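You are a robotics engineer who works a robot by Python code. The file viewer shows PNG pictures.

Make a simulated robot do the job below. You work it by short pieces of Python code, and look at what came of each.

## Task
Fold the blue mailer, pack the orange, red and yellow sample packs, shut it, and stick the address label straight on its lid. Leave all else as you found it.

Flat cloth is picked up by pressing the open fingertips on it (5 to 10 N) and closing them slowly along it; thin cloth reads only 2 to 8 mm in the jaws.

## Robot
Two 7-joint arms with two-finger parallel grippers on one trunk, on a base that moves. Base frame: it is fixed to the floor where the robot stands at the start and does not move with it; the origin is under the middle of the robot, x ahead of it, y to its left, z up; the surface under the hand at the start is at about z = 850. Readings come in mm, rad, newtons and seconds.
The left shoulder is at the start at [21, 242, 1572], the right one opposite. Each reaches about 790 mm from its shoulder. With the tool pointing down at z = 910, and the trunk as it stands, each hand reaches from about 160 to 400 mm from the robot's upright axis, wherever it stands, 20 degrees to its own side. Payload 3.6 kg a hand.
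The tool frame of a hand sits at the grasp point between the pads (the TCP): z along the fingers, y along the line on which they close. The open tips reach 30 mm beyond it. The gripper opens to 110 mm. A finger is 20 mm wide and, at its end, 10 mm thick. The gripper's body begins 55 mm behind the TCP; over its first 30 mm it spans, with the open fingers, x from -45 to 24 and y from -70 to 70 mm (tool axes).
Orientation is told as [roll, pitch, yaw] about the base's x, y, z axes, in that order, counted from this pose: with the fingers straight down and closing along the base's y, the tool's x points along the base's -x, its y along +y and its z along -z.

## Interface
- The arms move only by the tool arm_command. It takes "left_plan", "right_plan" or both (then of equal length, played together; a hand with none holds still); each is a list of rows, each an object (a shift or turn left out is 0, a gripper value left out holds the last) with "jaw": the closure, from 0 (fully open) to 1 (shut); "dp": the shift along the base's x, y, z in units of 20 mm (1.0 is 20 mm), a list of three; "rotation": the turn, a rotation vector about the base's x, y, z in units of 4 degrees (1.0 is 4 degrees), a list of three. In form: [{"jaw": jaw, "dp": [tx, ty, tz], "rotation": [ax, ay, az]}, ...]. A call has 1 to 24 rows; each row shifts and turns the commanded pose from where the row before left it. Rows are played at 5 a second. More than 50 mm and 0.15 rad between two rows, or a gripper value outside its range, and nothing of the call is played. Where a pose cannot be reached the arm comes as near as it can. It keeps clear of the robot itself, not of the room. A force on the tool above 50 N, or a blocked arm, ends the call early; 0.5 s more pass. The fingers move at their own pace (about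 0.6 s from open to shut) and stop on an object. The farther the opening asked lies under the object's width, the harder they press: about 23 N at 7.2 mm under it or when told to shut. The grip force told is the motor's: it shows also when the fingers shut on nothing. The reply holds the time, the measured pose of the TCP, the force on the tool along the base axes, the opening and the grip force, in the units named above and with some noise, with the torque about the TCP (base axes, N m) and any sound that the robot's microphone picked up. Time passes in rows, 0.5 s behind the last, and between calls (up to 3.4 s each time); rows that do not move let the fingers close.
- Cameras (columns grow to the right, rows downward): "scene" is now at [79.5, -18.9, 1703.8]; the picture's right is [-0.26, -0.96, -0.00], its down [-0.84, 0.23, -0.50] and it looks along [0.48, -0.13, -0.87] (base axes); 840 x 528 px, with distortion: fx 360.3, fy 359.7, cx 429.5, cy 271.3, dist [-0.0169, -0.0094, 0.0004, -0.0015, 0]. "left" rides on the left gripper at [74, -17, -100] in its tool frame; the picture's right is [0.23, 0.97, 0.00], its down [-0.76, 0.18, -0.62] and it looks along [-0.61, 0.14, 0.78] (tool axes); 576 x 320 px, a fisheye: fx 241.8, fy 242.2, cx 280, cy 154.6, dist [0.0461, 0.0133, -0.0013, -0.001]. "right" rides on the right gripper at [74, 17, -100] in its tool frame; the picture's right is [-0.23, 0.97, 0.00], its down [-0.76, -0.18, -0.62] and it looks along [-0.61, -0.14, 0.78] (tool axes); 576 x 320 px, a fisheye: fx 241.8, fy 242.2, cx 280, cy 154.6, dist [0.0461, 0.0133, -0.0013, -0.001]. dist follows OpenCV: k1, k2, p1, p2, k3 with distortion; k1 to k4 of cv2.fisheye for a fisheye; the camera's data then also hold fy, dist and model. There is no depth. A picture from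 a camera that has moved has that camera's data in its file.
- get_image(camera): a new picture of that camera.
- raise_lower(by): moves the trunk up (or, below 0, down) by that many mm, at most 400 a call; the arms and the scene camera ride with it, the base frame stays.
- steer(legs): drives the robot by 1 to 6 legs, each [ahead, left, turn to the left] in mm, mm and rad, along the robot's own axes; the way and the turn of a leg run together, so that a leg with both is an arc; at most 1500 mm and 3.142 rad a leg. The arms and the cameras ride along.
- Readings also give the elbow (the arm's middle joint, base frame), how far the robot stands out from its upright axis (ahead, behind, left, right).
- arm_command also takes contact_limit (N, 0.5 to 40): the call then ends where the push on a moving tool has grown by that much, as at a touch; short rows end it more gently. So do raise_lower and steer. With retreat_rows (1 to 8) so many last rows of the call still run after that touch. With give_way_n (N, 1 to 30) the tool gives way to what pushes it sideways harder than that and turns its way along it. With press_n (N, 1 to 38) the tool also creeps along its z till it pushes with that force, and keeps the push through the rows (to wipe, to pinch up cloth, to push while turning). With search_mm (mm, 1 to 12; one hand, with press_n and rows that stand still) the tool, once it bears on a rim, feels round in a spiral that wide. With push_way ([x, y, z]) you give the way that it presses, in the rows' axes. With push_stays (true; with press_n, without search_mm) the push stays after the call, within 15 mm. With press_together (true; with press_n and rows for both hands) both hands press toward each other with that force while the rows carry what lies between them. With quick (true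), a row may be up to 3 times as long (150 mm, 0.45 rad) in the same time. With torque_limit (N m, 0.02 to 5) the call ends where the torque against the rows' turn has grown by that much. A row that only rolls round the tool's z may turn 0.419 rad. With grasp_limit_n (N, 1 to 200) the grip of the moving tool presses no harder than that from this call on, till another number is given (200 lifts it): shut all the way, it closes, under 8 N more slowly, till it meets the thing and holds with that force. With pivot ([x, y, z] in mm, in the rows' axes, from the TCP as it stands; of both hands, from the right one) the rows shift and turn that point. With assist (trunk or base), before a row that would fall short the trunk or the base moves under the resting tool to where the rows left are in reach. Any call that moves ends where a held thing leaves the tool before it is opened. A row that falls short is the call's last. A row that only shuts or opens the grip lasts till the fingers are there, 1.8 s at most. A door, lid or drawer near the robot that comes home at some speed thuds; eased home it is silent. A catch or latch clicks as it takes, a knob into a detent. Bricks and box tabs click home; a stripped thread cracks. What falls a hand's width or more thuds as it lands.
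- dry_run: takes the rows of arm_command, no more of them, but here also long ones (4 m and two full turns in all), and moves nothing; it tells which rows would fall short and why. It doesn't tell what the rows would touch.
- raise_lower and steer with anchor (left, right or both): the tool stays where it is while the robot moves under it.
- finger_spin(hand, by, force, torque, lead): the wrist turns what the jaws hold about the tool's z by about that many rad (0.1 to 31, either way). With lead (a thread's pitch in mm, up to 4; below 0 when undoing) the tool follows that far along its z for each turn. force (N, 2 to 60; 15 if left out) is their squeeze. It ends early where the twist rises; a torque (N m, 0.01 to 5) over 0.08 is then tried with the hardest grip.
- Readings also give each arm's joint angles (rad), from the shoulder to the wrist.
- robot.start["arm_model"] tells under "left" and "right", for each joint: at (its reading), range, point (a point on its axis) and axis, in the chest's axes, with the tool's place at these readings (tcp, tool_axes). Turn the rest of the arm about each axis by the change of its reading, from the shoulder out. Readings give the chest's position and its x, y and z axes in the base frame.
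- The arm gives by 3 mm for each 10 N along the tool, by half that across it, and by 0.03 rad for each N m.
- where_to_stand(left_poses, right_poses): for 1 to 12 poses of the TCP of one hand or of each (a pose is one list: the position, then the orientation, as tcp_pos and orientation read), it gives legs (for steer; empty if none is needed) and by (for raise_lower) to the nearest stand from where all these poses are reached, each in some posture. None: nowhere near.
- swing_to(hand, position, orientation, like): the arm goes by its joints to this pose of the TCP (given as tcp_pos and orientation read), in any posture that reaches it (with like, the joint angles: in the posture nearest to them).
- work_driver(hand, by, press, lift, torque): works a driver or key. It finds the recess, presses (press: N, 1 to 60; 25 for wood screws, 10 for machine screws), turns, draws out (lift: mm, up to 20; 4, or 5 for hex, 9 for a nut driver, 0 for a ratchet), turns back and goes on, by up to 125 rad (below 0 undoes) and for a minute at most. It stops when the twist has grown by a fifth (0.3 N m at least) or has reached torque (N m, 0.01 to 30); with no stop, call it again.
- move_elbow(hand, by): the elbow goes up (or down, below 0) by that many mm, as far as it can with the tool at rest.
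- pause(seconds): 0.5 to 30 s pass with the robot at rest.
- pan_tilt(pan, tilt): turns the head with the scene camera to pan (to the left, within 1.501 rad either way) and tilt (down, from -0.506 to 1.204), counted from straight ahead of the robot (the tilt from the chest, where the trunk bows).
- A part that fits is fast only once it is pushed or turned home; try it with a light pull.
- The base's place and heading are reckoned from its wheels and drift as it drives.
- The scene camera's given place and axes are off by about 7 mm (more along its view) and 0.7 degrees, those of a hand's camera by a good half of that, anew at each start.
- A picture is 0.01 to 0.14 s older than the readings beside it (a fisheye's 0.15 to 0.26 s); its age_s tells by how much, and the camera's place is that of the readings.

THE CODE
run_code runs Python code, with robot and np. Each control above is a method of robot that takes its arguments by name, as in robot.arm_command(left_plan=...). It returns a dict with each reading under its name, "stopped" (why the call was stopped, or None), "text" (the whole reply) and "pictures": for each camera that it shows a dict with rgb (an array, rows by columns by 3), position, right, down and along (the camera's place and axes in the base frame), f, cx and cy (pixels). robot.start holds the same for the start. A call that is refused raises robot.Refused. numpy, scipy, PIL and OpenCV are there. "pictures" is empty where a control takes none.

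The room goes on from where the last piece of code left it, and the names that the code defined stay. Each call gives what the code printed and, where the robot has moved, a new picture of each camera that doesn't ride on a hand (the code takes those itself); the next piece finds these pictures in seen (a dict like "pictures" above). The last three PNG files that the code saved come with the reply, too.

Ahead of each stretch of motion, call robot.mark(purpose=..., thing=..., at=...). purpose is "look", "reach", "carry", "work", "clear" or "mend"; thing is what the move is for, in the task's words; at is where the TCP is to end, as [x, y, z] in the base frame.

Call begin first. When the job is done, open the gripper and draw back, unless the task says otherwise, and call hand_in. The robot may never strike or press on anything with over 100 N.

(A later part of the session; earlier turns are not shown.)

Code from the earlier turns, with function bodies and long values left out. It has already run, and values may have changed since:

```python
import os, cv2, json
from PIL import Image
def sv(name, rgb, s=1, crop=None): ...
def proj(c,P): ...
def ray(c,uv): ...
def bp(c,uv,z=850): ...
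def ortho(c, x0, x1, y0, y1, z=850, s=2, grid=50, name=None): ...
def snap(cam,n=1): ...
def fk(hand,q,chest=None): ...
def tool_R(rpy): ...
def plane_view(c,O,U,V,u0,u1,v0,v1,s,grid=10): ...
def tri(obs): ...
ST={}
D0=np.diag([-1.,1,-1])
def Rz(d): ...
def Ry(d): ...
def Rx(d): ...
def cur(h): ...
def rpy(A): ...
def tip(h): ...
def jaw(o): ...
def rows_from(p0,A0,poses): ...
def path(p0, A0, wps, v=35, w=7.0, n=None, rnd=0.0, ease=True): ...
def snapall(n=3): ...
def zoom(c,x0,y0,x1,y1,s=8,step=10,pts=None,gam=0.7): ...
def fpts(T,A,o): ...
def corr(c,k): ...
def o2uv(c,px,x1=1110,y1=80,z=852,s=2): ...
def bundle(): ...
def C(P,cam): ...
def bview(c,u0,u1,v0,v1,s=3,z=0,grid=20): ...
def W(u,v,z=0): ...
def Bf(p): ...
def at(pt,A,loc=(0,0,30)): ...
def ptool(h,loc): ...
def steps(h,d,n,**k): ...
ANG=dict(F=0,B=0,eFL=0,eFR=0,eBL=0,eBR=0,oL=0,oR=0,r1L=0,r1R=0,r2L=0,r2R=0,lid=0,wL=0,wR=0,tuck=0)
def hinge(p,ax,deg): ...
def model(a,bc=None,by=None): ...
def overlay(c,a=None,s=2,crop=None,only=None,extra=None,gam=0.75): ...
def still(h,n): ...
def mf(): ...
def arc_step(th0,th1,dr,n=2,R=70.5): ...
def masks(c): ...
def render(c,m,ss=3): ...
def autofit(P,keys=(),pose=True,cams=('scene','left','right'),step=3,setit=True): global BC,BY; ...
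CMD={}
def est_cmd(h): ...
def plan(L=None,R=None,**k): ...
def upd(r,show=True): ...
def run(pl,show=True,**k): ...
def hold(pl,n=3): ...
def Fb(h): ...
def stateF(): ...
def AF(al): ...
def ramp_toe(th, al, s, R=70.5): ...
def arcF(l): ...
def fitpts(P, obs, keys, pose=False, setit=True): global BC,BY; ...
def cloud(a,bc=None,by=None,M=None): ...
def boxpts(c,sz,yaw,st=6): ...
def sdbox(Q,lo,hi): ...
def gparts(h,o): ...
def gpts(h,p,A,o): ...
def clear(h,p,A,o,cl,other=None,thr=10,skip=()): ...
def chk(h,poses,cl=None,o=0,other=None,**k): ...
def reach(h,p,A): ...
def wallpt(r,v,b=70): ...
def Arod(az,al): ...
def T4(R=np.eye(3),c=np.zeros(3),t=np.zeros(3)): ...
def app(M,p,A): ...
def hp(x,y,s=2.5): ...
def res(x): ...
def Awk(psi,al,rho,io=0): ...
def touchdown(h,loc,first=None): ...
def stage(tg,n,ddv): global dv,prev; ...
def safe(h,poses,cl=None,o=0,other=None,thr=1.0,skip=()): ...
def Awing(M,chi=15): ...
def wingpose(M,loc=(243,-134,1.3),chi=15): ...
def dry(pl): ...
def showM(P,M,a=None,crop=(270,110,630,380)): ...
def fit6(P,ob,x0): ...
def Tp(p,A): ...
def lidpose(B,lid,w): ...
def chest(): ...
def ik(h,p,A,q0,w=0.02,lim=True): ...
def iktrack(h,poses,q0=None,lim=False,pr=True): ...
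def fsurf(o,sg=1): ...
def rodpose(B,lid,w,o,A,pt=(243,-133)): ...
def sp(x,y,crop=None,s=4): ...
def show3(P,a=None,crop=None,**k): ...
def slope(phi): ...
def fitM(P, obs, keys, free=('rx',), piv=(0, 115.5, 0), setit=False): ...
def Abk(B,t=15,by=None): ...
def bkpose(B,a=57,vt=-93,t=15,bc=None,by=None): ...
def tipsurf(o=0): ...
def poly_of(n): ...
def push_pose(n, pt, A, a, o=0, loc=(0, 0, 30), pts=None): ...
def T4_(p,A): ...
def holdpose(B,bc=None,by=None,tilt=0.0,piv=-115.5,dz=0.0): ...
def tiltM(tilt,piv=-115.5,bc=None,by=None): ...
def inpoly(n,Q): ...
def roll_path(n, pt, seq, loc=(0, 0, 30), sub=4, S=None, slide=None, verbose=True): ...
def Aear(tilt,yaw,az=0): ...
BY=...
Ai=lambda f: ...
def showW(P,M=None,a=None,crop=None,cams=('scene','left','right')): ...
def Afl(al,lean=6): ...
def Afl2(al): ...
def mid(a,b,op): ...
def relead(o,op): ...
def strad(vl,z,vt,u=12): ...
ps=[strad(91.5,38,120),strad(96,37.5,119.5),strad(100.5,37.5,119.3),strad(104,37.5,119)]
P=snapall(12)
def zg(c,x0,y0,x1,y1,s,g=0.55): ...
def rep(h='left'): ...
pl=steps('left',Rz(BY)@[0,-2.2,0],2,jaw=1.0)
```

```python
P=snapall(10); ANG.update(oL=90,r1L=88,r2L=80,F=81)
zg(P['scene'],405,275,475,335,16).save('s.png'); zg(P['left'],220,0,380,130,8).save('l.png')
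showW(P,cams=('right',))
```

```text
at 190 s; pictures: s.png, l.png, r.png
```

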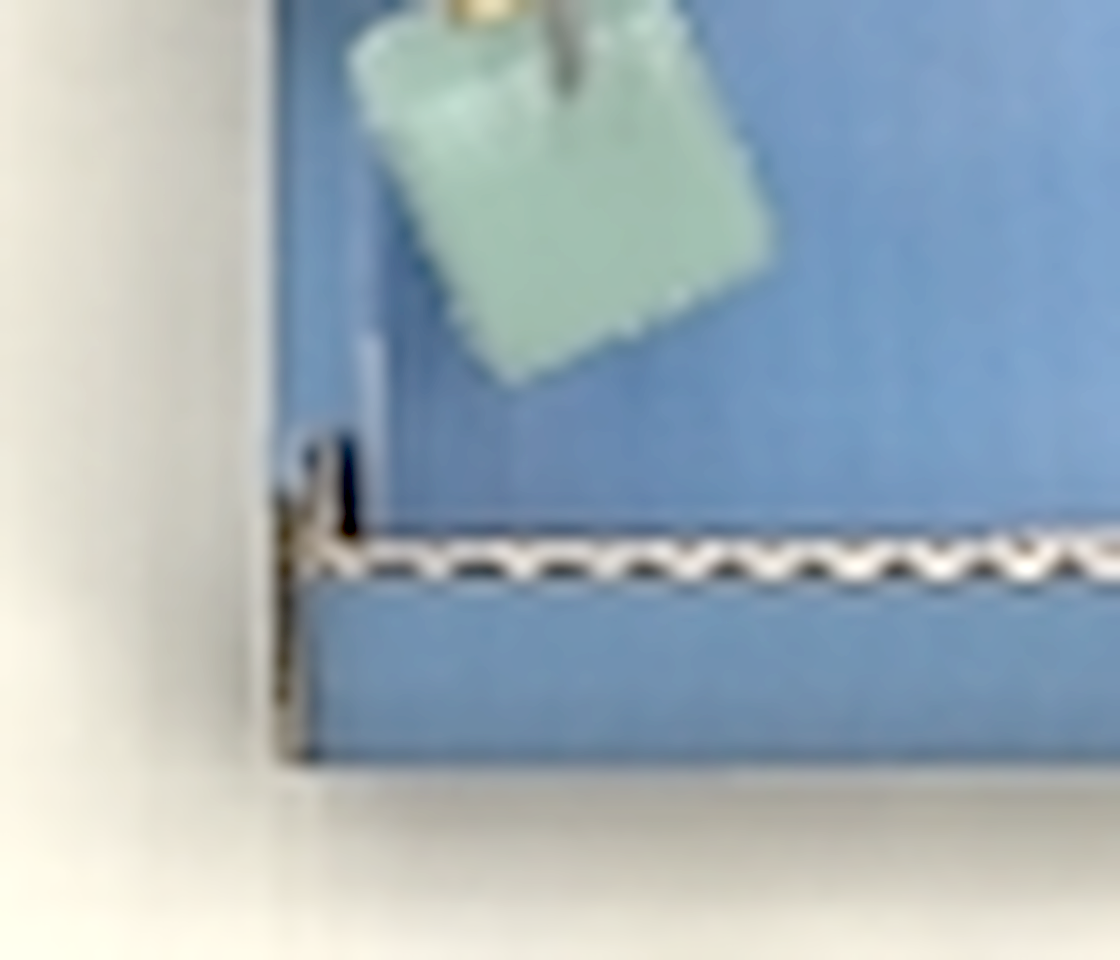

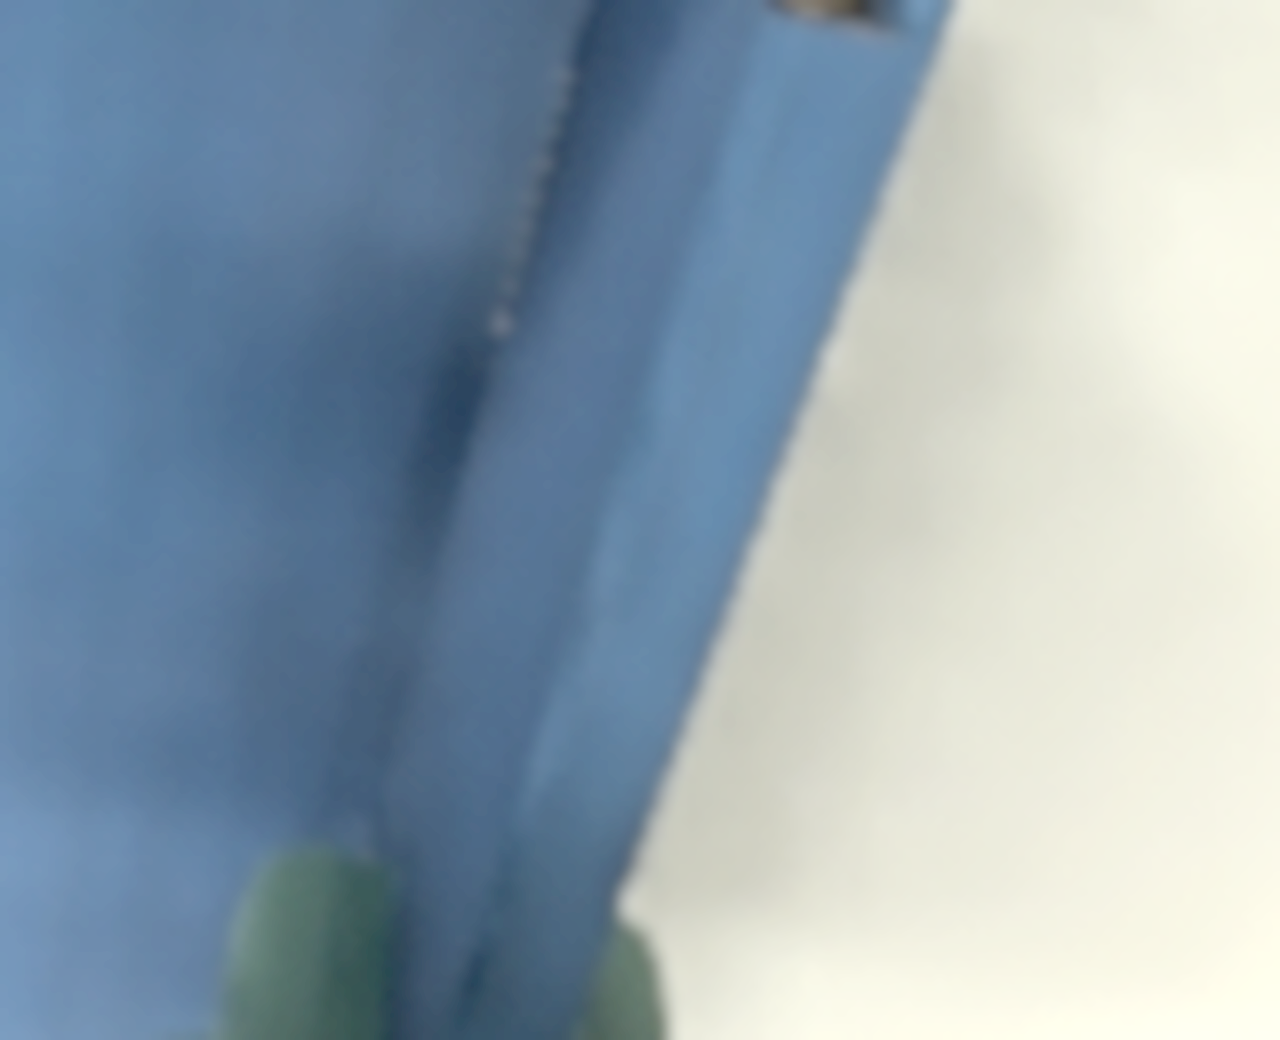

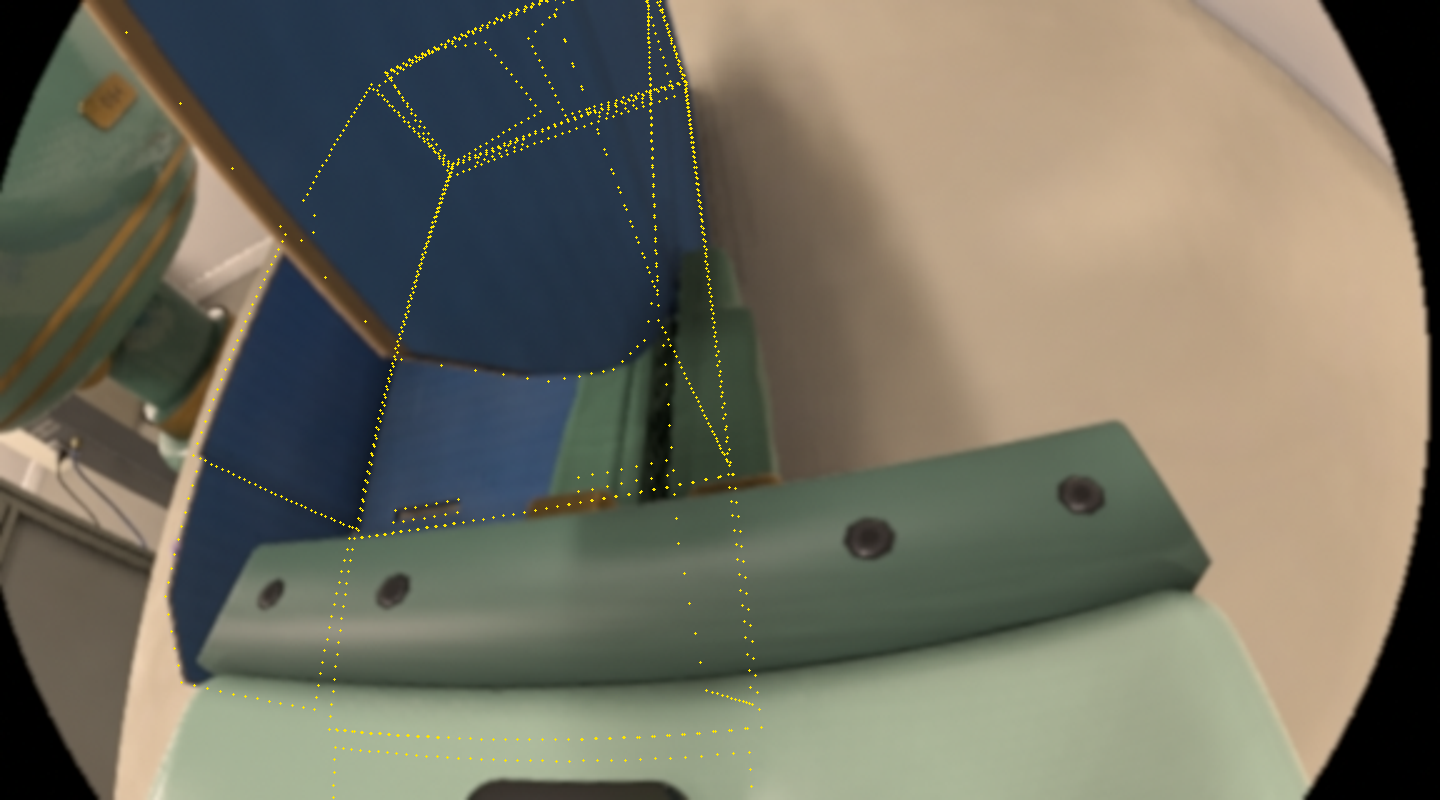

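```python
pl={'left_plan':[{'dp':(Rz(BY)@[0,1.5,-1.0]/20).tolist()},{'dp':(Rz(BY)@[0,1.0,-1.0]/20).tolist()}]}
r=run(hold(pl,3)); rep(); print([l for l in r['text'].split('\n') if 'sound' in l or 'click' in l])
```

```text
t=191.1 stopped=None
 l p=[686.4, -197.5, 919.2] o=[0.4, -9.1, 0.3] F=[-1.16, 7.22, 12.45] M=[-0.16, 0.14, -0.04] open=8.3 gf=22.1 elbow=[490.9, 38.4, 1085.5]
 r p=[759.6, -430.4, 920.2] o=[-12.2, 71.4, -101.5] F=[2.44, -7.96, 0.31] M=[0.29, 0.03, 0.0] open=2.7 gf=23.2 elbow=[482.3, -607.6, 1043.1] []
lead [ 12.  107.8  39.3] trail [ 12.  116.1  39.3] cmd [ 12.  109.6  35.5]
[]
at 191 s; pictures: scene
```

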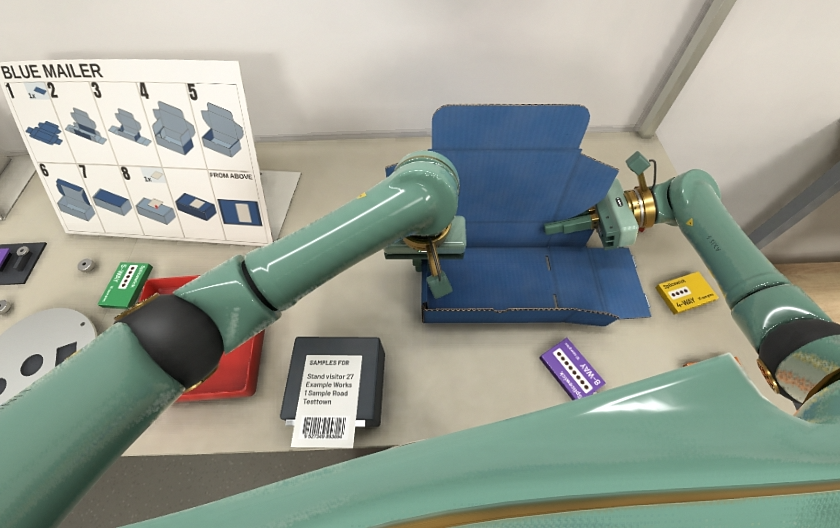

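```python
rr=robot.get_image(camera='left'); print(rr['text'][:600])
P=snapall(10)
zg(P['scene'],405,275,475,335,16).save('s.png'); zg(P['left'],220,0,380,130,8).save('l.png')
```

```text
taken
at 191 s; pictures: s.png, l.png
```

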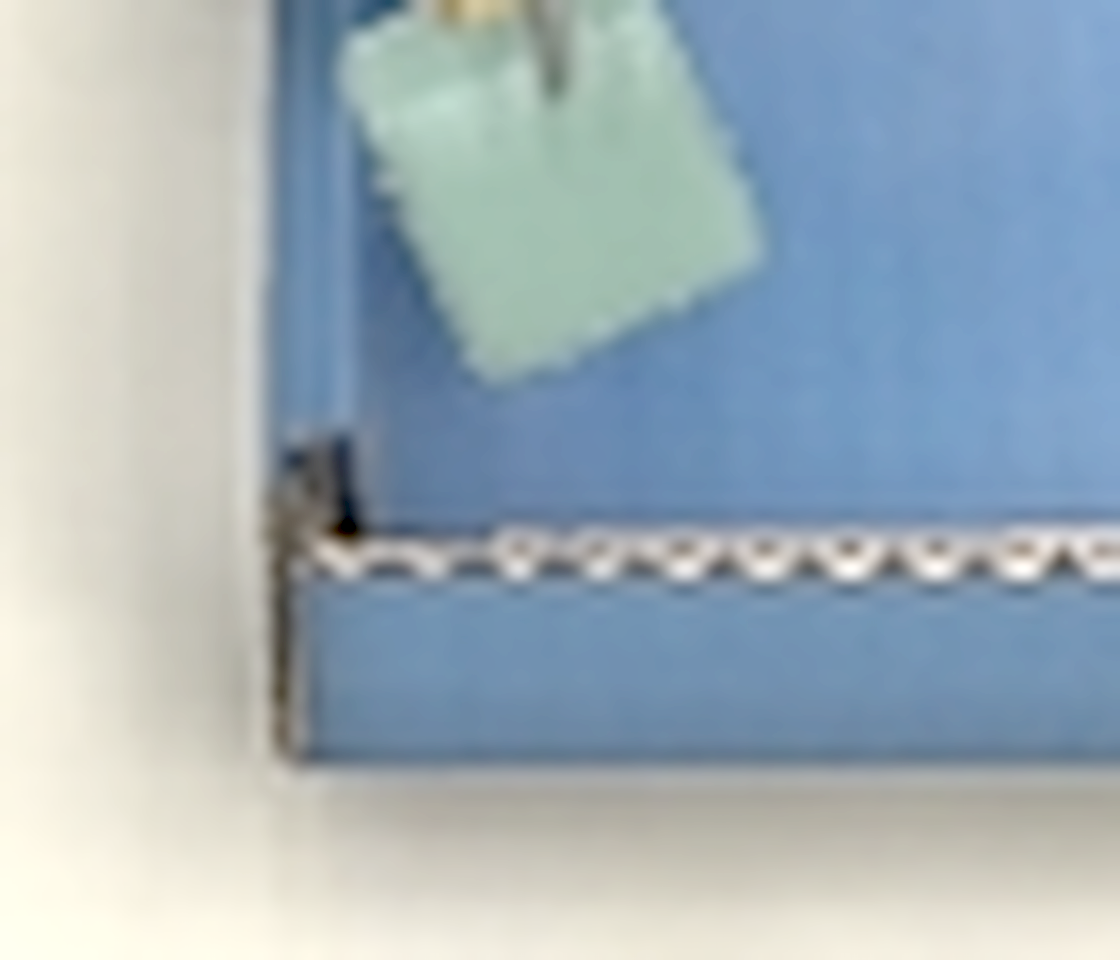

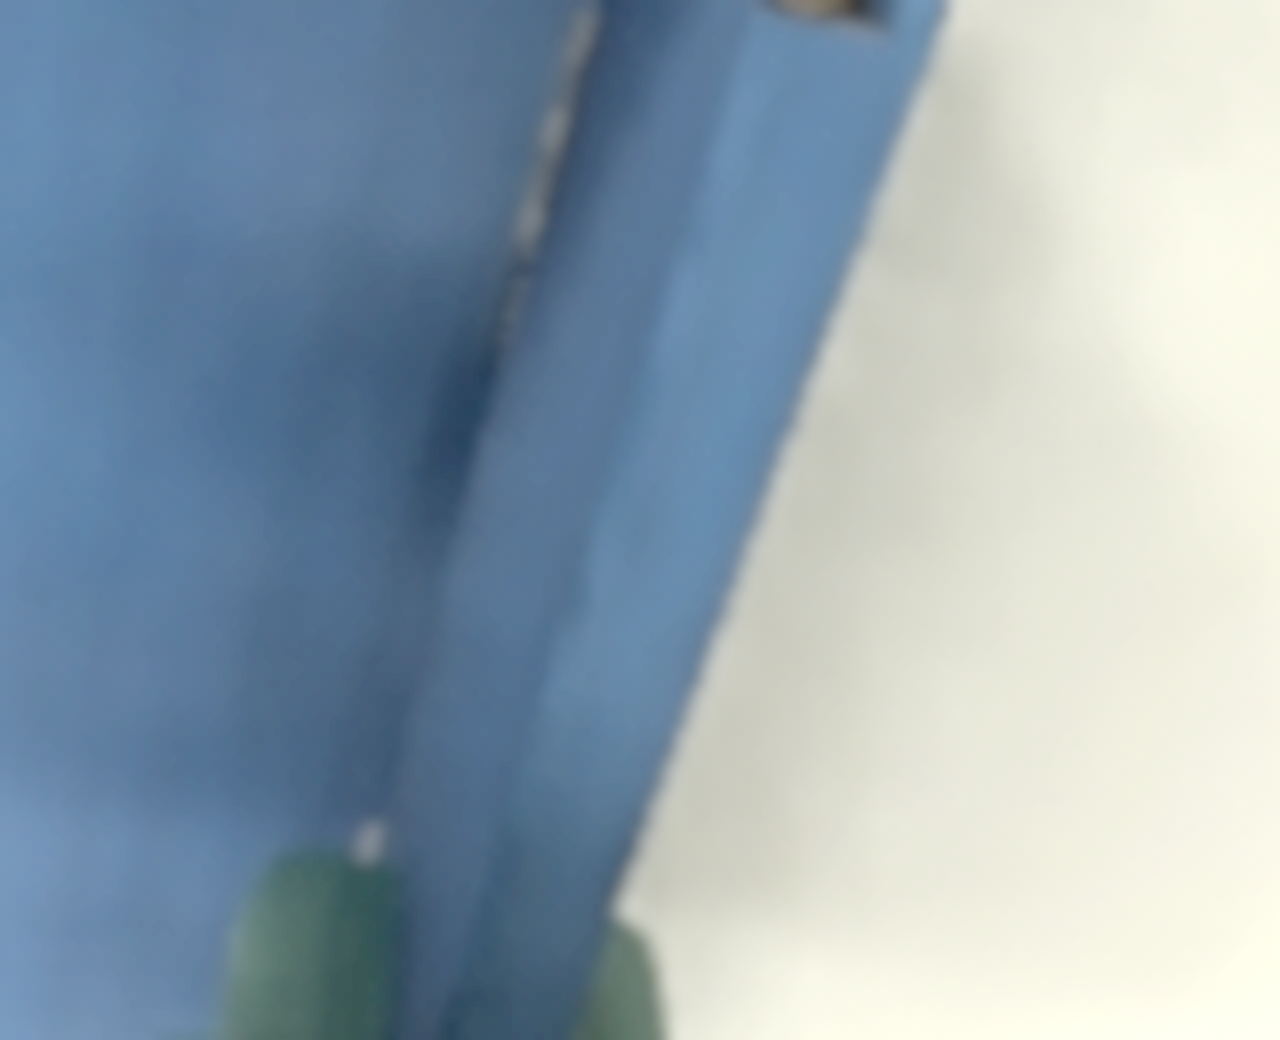

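```python
d=lambda u,v,z:(Rz(BY)@np.array([u,v,z],float)/20).tolist()
pl={'left_plan':[{'dp':d(0,2,0),'jaw':1.0},{'dp':d(0,1.5,-3)},{'dp':d(0,0,-3)},{'dp':d(0,0,-3)},{'dp':d(0,0,-3)}]}
r=run(hold(pl,3),grasp_limit_n=10); rep(); print(r['text'])
```

```text
t=192.8 stopped=None
 l p=[687.2, -195.3, 907.5] o=[0.0, -9.1, 0.2] F=[0.21, 0.57, 13.58] M=[-0.08, -0.05, -0.01] open=8.7 gf=9.8 elbow=[487.6, 39.7, 1081.0]
 r p=[758.9, -430.1, 919.7] o=[-12.1, 71.4, -101.4] F=[1.21, -4.61, 1.46] M=[0.21, 0.03, 0.02] open=2.7 gf=23.3 elbow=[482.3, -607.6, 1043.1] []
lead [ 12.8 109.6  27.6] trail [ 12.8 118.3  27.6] cmd [ 12.  113.1  23.5]
clock: 192.8
left_tcp_pos: [687.2, -195.3, 907.5]
left_orientation: [0.0, -0.159, 0.003]
left_contact_force: [0.8, 0.4, 13.3]
left_mean force: [0.21, 0.57, 13.58]
left_moment: [-0.08, -0.05, -0.01]
left_opening: 8.7
left_finger_force: 9.8
left_joint angles: [0.901, -0.072, -1.276, 1.379, 1.279, -1.97, 1.66]
left_elbow: [487.6, 39.7, 1081.0]
right_tcp_pos: [758.9, -430.1, 919.7]
right_orientation: [-0.211, 1.247, -1.77]
right_contact_force: [1.2, -3.9, 1.6]
right_mean force: [1.21, -4.61, 1.46]
right_moment: [0.21, 0.03, 0.02]
right_opening: 2.7
right_finger_force: 23.3
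right_joint angles: [0.204, 0.67, -0.024, 1.232, 2.496, -1.789, 2.07]
right_elbow: [482.3, -607.6, 1043.1]
left joints allow a turn about the tool's z of: [4.712, -1.396]
trunk travel left (down, up): [-398.0, 365.0]
robot x, y, heading: [266.4, -214.9, 0.256]
stands out: [467.0, 327.0, 298.0, 554.0]
chest position: [292.8, -210.9, 1284.8]
chest axes: [[0.9641, 0.255, -0.0734], [-0.2557, 0.9668, 0.0005], [0.0711, 0.0183, 0.9973]]
head pan, tilt: [-0.267, 1.047]
at 193 s; pictures: scene
```

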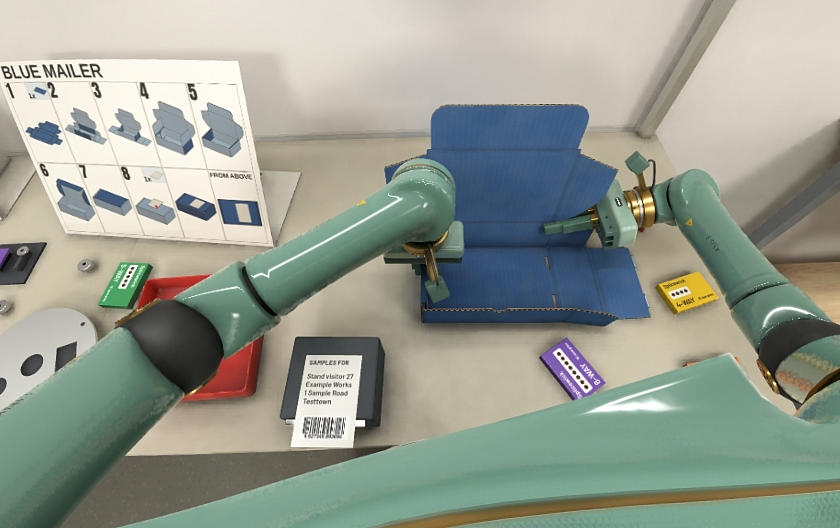

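```python
Pa=snapall(8)
pl={'left_plan':[{'dp':d(0,-2,2),'jaw':jaw(19)},{'dp':d(0,0,2)}]}
r=run(hold(pl,3)); rep()
P=snapall(8)
a_=zg(Pa['left'],220,0,380,130,4.5); b_=zg(P['left'],220,0,380,130,4.5)
im=Image.new('RGB',(1440,585)); im.paste(a_,(0,0)); im.paste(b_,(720,0)); im.save('l.png')
a_=zg(Pa['scene'],405,275,475,335,10); b_=zg(P['scene'],405,275,475,335,10)
im=Image.new('RGB',(1400,600)); im.paste(a_,(0,0)); im.paste(b_,(700,0)); im.save('s.png')
```

```text
t=193.9 stopped=None
 l p=[686.2, -197.3, 904.9] o=[-0.1, -8.8, 0.2] F=[0.21, -0.72, -1.09] M=[-0.06, 0.01, 0.0] open=19.2 gf=0.6 elbow=[491.4, 39.4, 1079.3]
 r p=[760.2, -427.6, 918.7] o=[-12.7, 71.7, -102.1] F=[0.05, 1.08, 0.84] M=[0.35, 0.09, -0.06] open=2.7 gf=23.3 elbow=[480.2, -608.4, 1046.2] []
lead [ 11.6 102.3  25. ] trail [ 11.6 121.5  24.9] cmd [ 11.8 111.5  26.2]
at 194 s; pictures: scene, l.png, s.png
```

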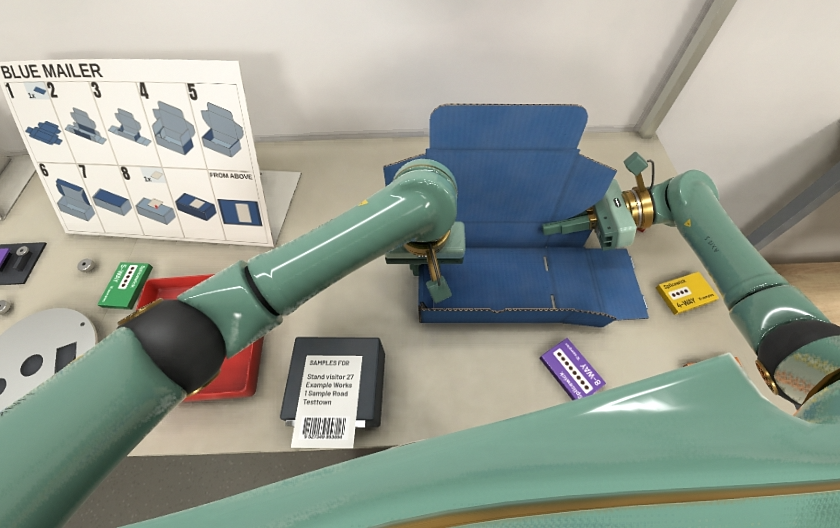

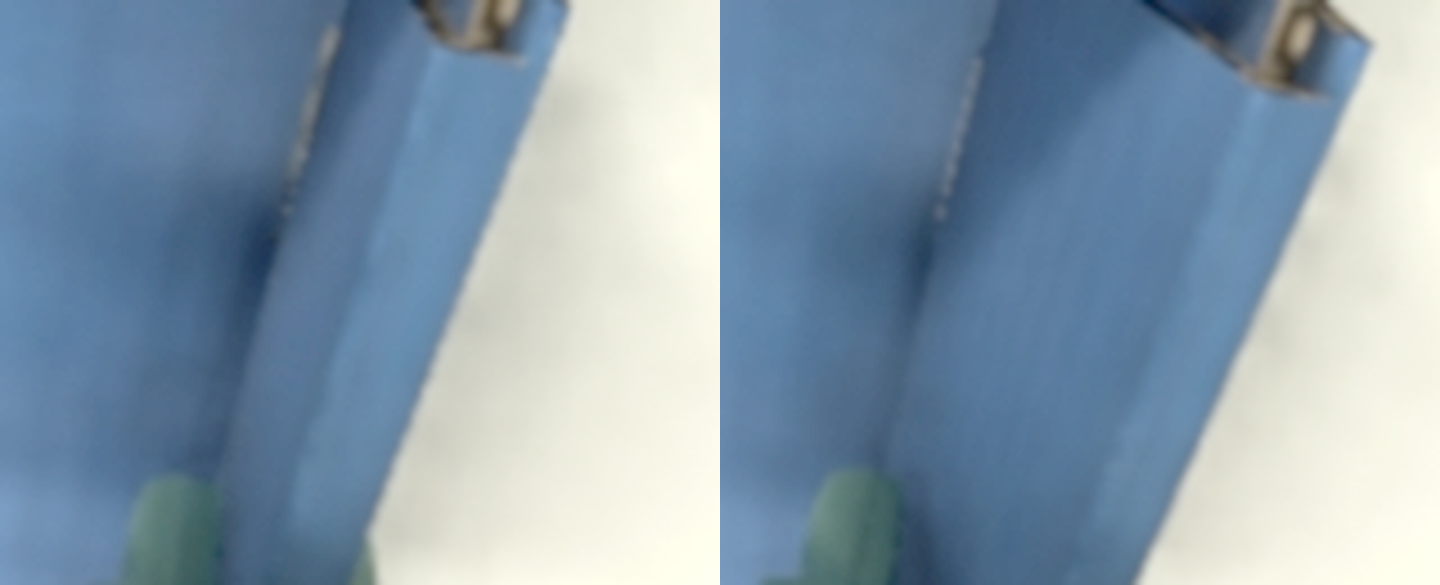

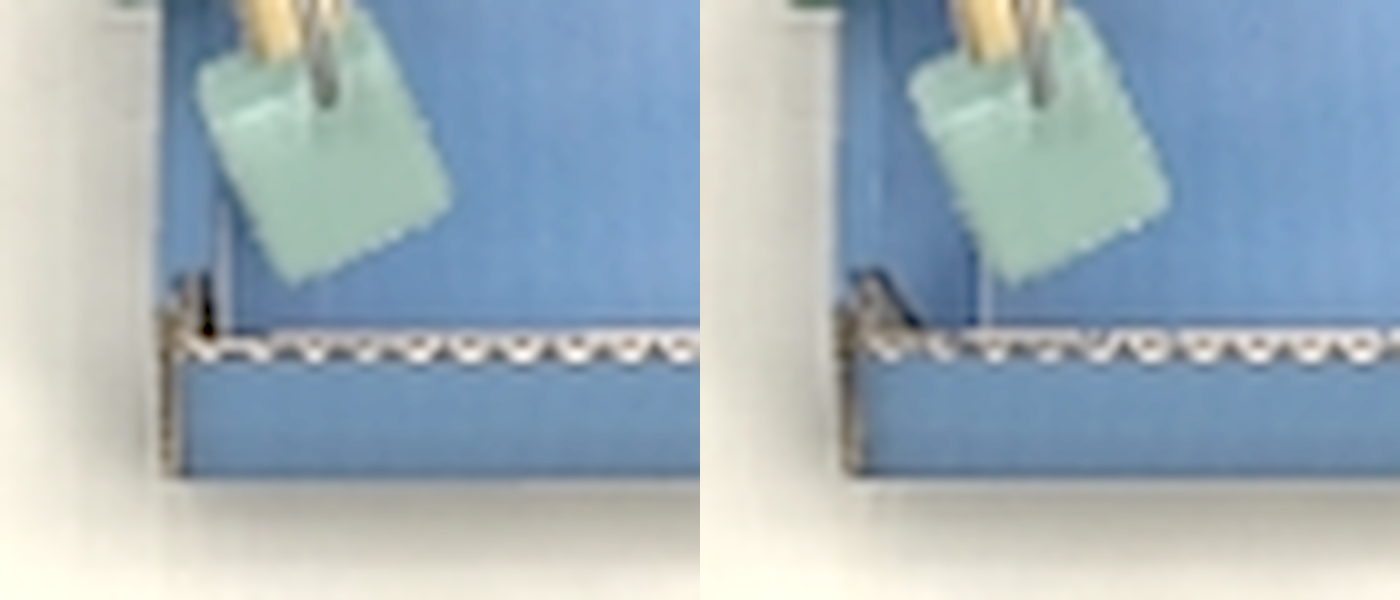

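```python
def Alean(l): return Rz(BY)@Ry(-l)@D0
A29=Alean(30); LCO=(10,0,30)
ps=path(*CMD['left'],[(at(W(20,114.3,17),A29,LCO),A29,None)],v=20,w=6)
ps=[(p,A,o) for (p,A,_),o in zip(ps,[None]*(len(ps)-1)+[0])]
ANG.update(F=84,oL=90,r1L=80,r2L=100,eFL=90,eBL=90)
pf=at(W(20,114.3,7),A29,LCO); print(clear('left',pf,A29,9,cloud(ANG),thr=12))
pl={'left_plan':rows_from(*CMD['left'],ps)}
if dry(pl):
    robot.mark(purpose="work",thing="blue mailer left inner wall",at=pf.round().tolist())
    r=run(hold(pl,5),grasp_limit_n=5); rep(); print(Bf(ptool('left',LCO)),Bf(ptool('left',(24,0,-55))))
    P=snapall(4); showW(P,cams=('scene','left'))
```

```text
['f+/base 7', 'f-/base 6', 'cam/F 11', 't+/eFL 6', 't-/eFL 3', 'body/eFL 3', 'f+/eBL 6', 'f-/eBL 3', 't+/eBL 6', 't-/eBL 3', 'f+/oL 3', 'f-/oL 6', 't+/oL 3', 't-/oL 6', 'body/oL 1', 't+/rL 3', 't-/rL -0', 'body/rL -1', 'f+/iL 10', 'f-/iL -1', 't+/iL 10', 't-/iL -1', 'body/iL -1', 'f+/table 7', 'f-/table 7']
5 rows: every row is in reach
t=196.0 stopped=None
 l p=[693.0, -194.6, 900.2] o=[0.2, -29.8, -0.1] F=[-1.05, 1.69, 0.85] M=[-0.14, 0.0, -0.09] open=12.2 gf=4.1 elbow=[468.1, 64.6, 1064.0]
 r p=[759.7, -426.7, 919.1] o=[-12.4, 71.6, -102.0] F=[1.17, -0.64, 0.3] M=[0.38, 0.03, -0.14] open=2.7 gf=23.0 elbow=[480.2, -608.4, 1046.2] []
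lead [ 28.7 108.5  23.8] trail [ 28.8 120.7  23.9] cmd [ 28.7 114.4  22.9]
[ 20.06418199 114.62530981  18.89674039] [-34.32028459 114.7805007   85.70471679]
at 196 s; pictures: scene, s.png, l.png
```

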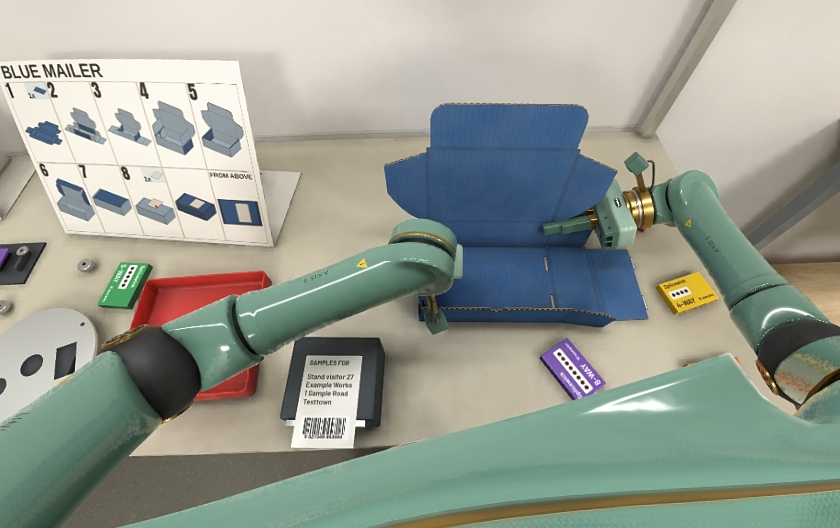

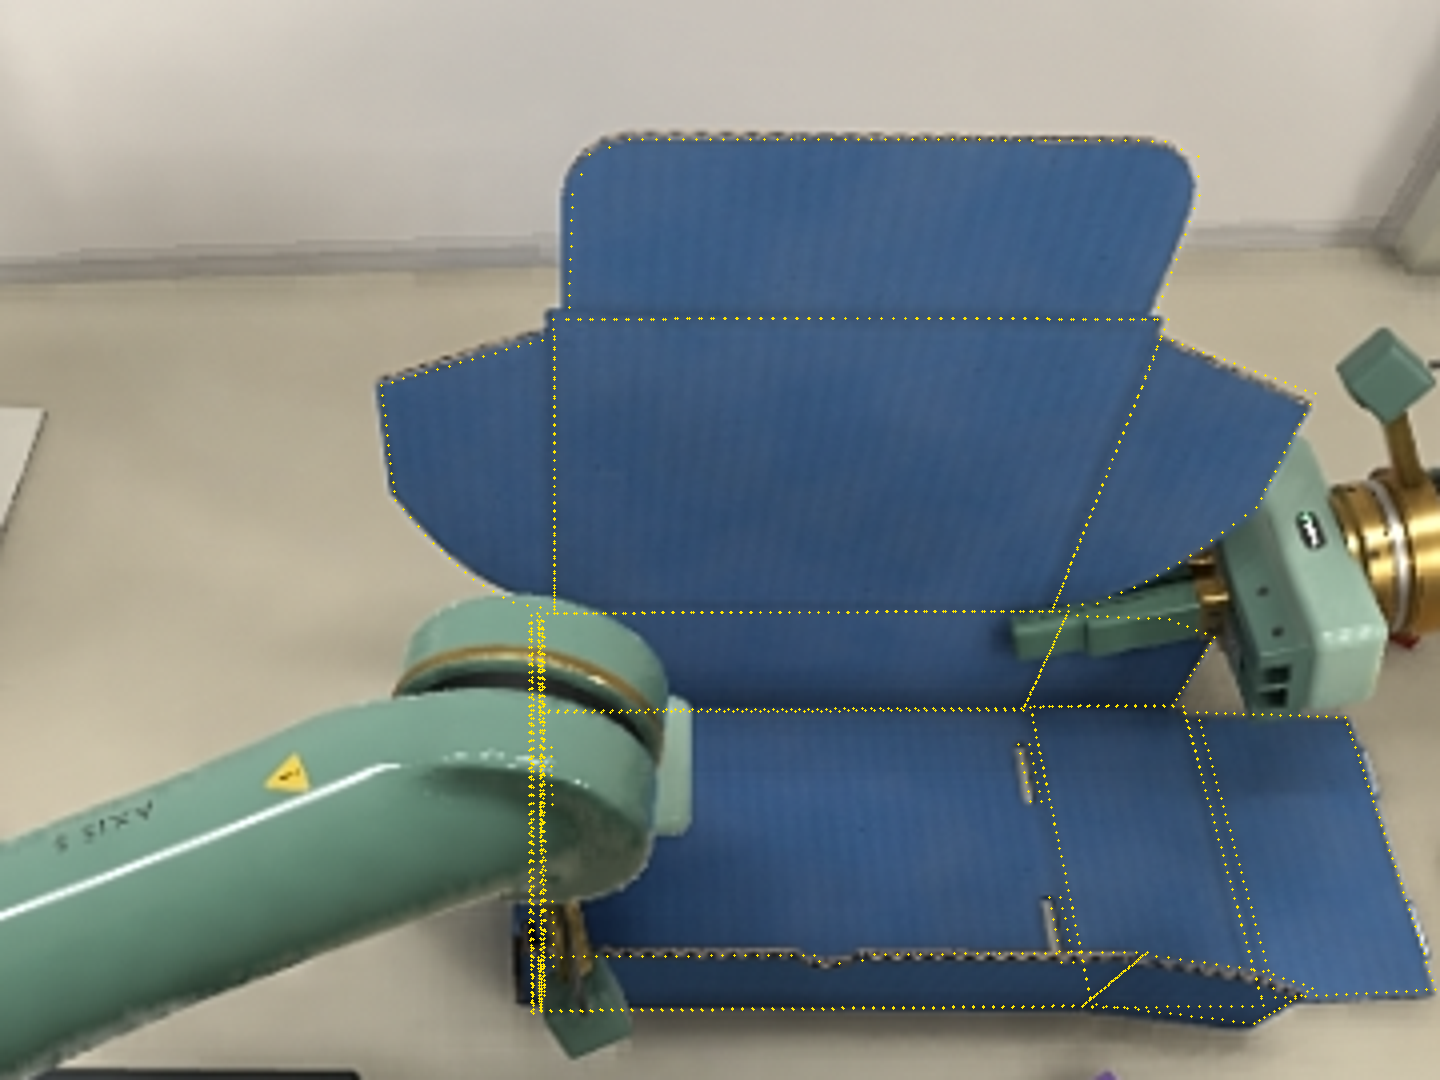

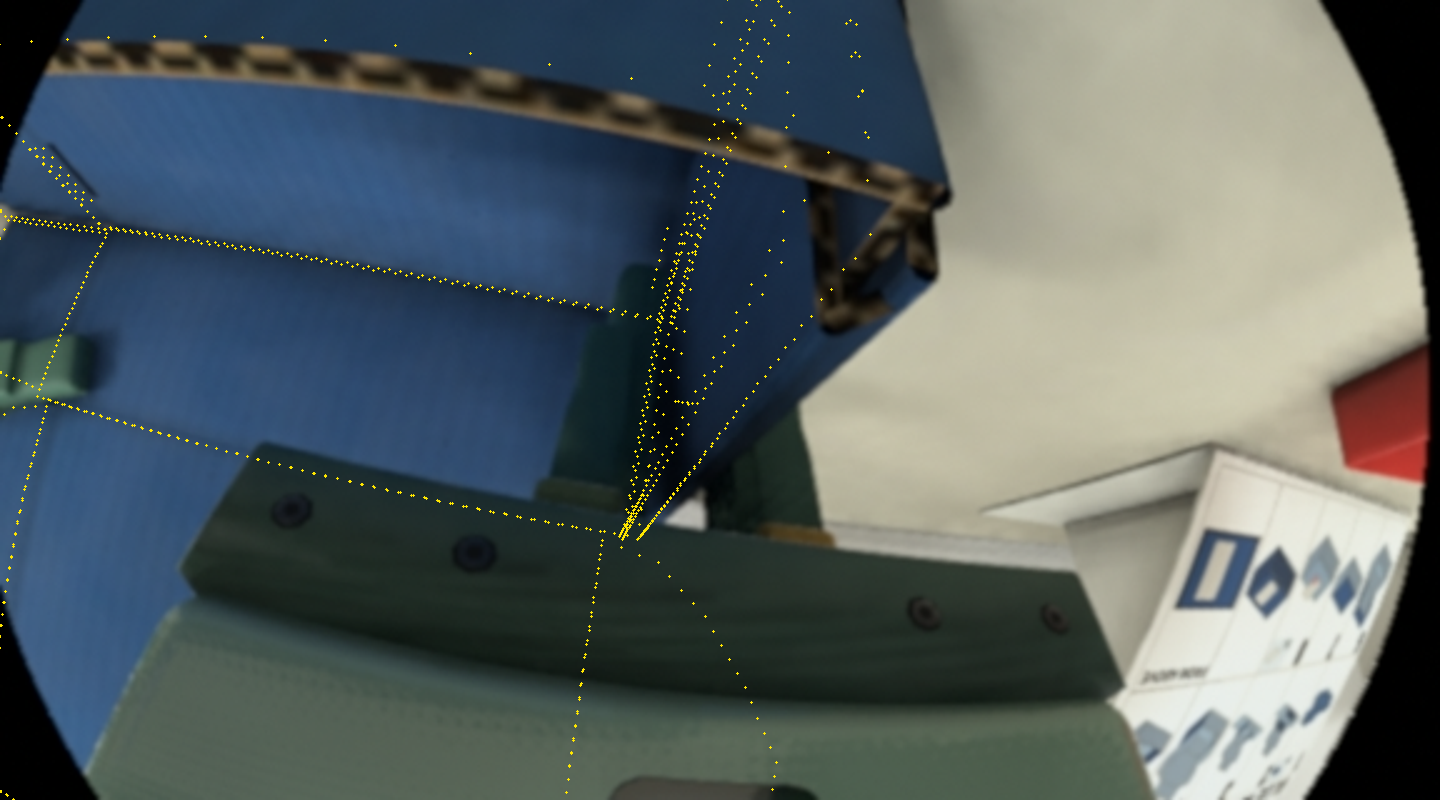

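```python
pl={'left_plan':[{'dp':d(0,1,-2.5),'jaw':1.0},{'dp':d(0,0.5,-2.5)},{'dp':d(0,0,-2)}]}
r=run(hold(pl,4),grasp_limit_n=10); rep(); print(Bf(ptool('left',LCO)),Bf(ptool('left',(24,0,-55))))
P=snapall(6); showW(P,cams=('left',)); zg(P['left'],280,40,420,170,8).save('s.png')
```

```text
t=197.5 stopped=None
 l p=[692.5, -193.3, 897.6] o=[-0.1, -30.0, -0.1] F=[-0.74, 3.32, 12.2] M=[-0.14, 0.01, -0.3] open=8.9 gf=10.6 elbow=[466.2, 64.9, 1059.6]
 r p=[759.5, -427.0, 919.2] o=[-12.2, 71.4, -101.9] F=[2.38, -1.94, 0.44] M=[0.31, 0.03, -0.15] open=2.7 gf=22.7 elbow=[480.2, -608.4, 1046.2] []
lead [ 28.3 111.3  21.3] trail [ 28.4 120.2  21.3] cmd [ 28.7 115.9  15.9]
[ 19.69458381 115.81348096  16.32179703] [-34.95474688 116.25602623  82.91199757]
at 198 s; pictures: scene, l.png, s.png
```

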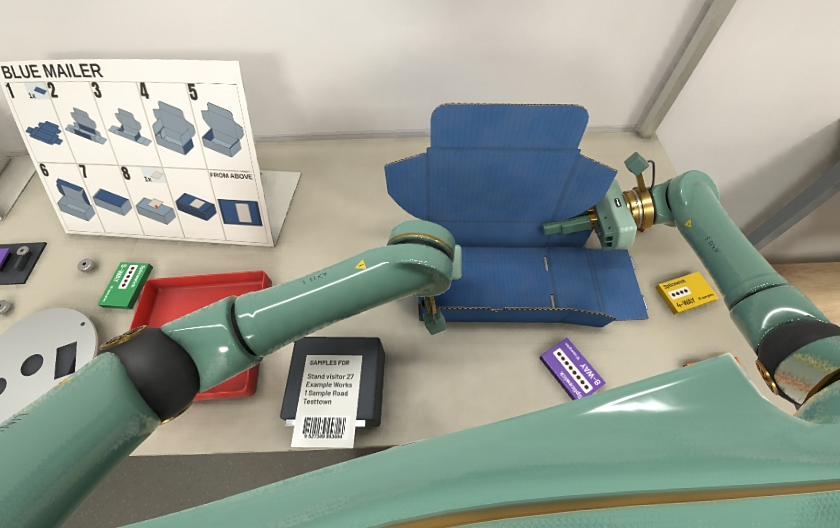

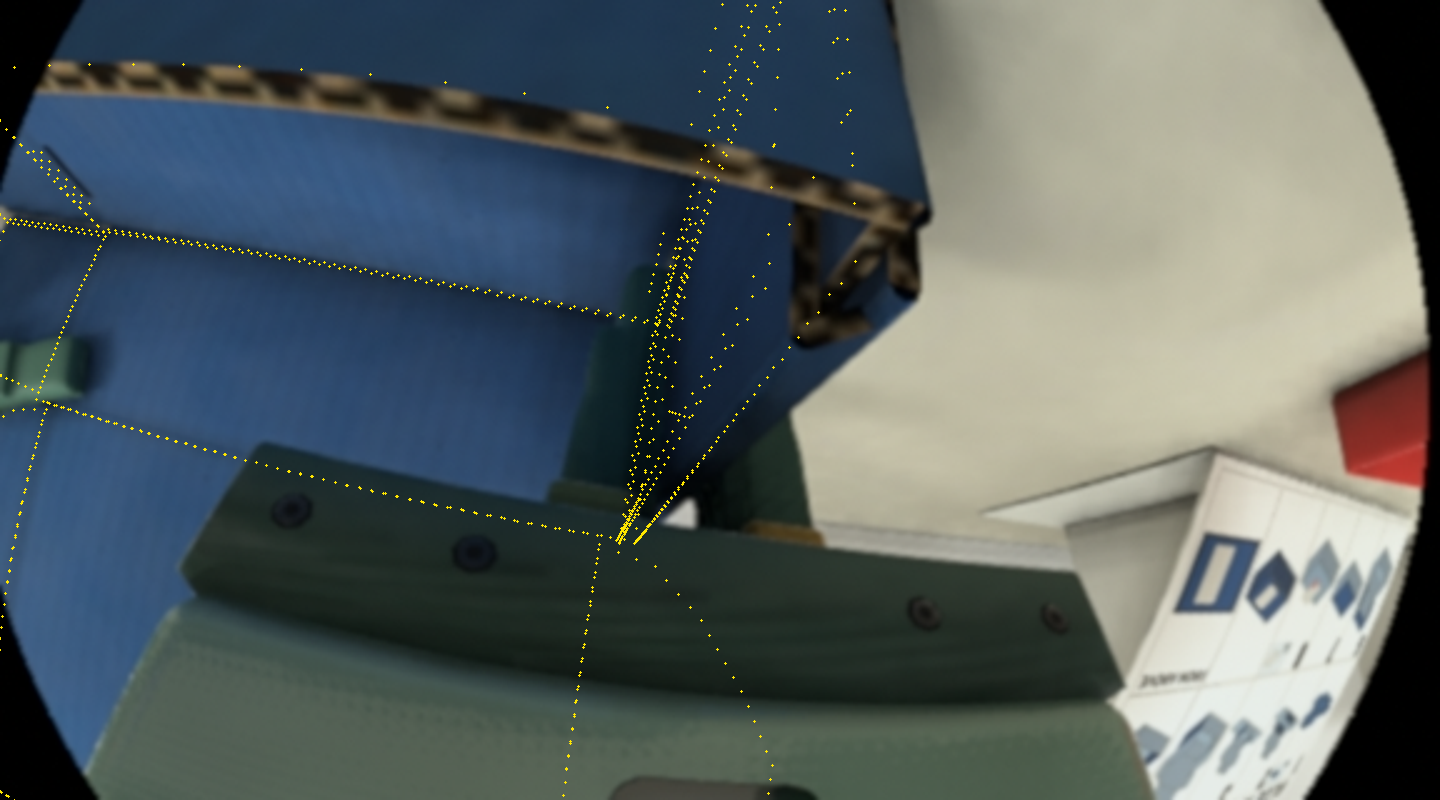

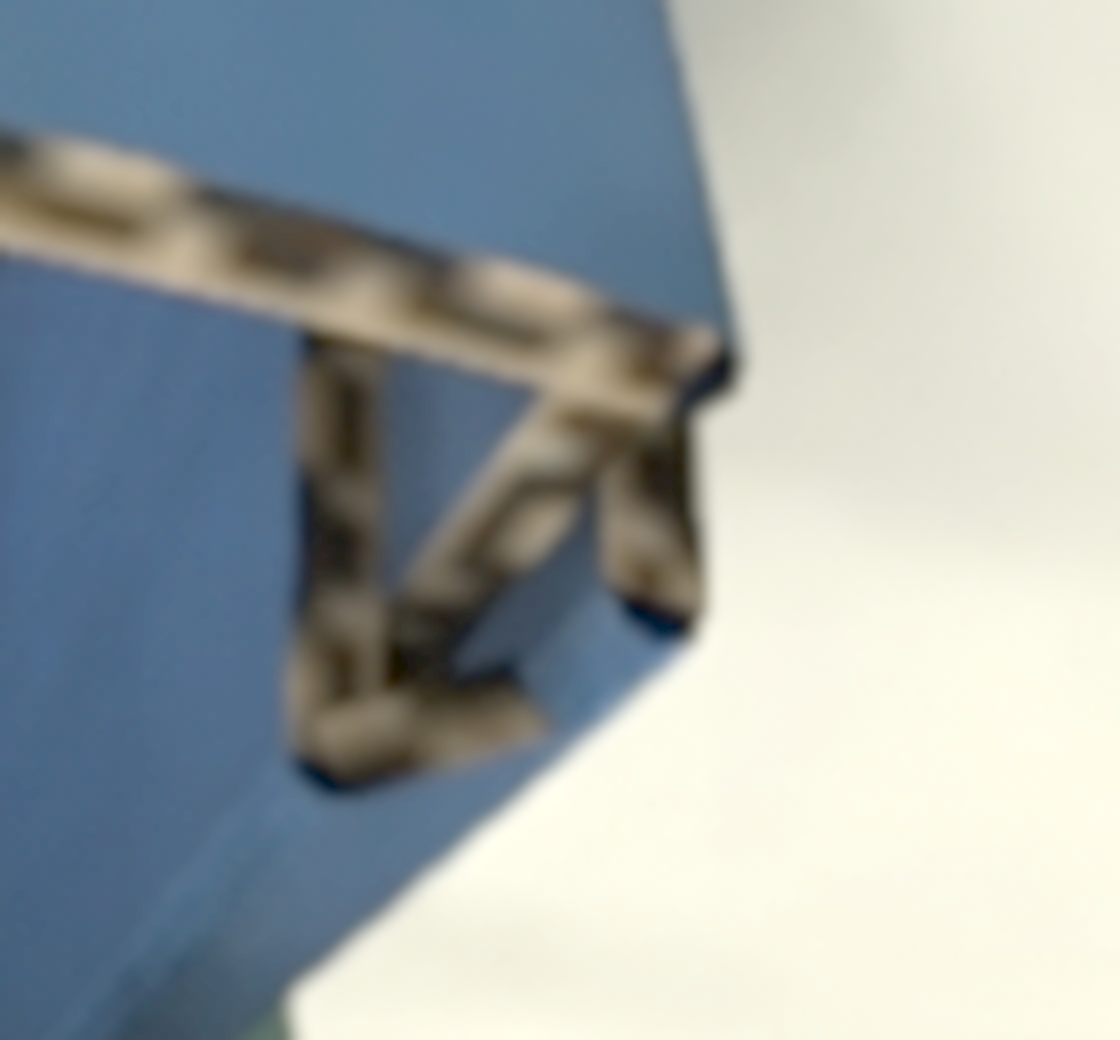

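```python
r=run({'left_plan':[{} for i in range(7)]},press_n=30,push_way=[0,0,-1]); rep(); print(Bf(ptool('left',LCO)),Bf(ptool('left',(24,0,-55))))
P=snapall(6); zg(P['left'],280,40,420,170,8).save('s.png')
```

```text
t=199.1 stopped=None
 l p=[692.8, -193.9, 888.9] o=[0.0, -29.8, -0.1] F=[-0.92, 4.14, 21.15] M=[-0.14, 0.49, -0.29] open=9.2 gf=11.5 elbow=[468.7, 63.3, 1054.7]
 r p=[759.6, -427.6, 918.4] o=[-11.6, 71.6, -101.2] F=[2.81, -1.82, -0.41] M=[0.28, -0.06, -0.2] open=2.7 gf=23.0 elbow=[480.2, -608.4, 1046.2] []
lead [ 28.5 110.6  12.6] trail [ 28.6 119.8  12.6] cmd [ 31.2 114.3   5.3]
[ 19.86749686 115.24263778   7.59662323] [-34.51561947 115.59843954  74.40493157]
at 199 s; pictures: scene, s.png
```

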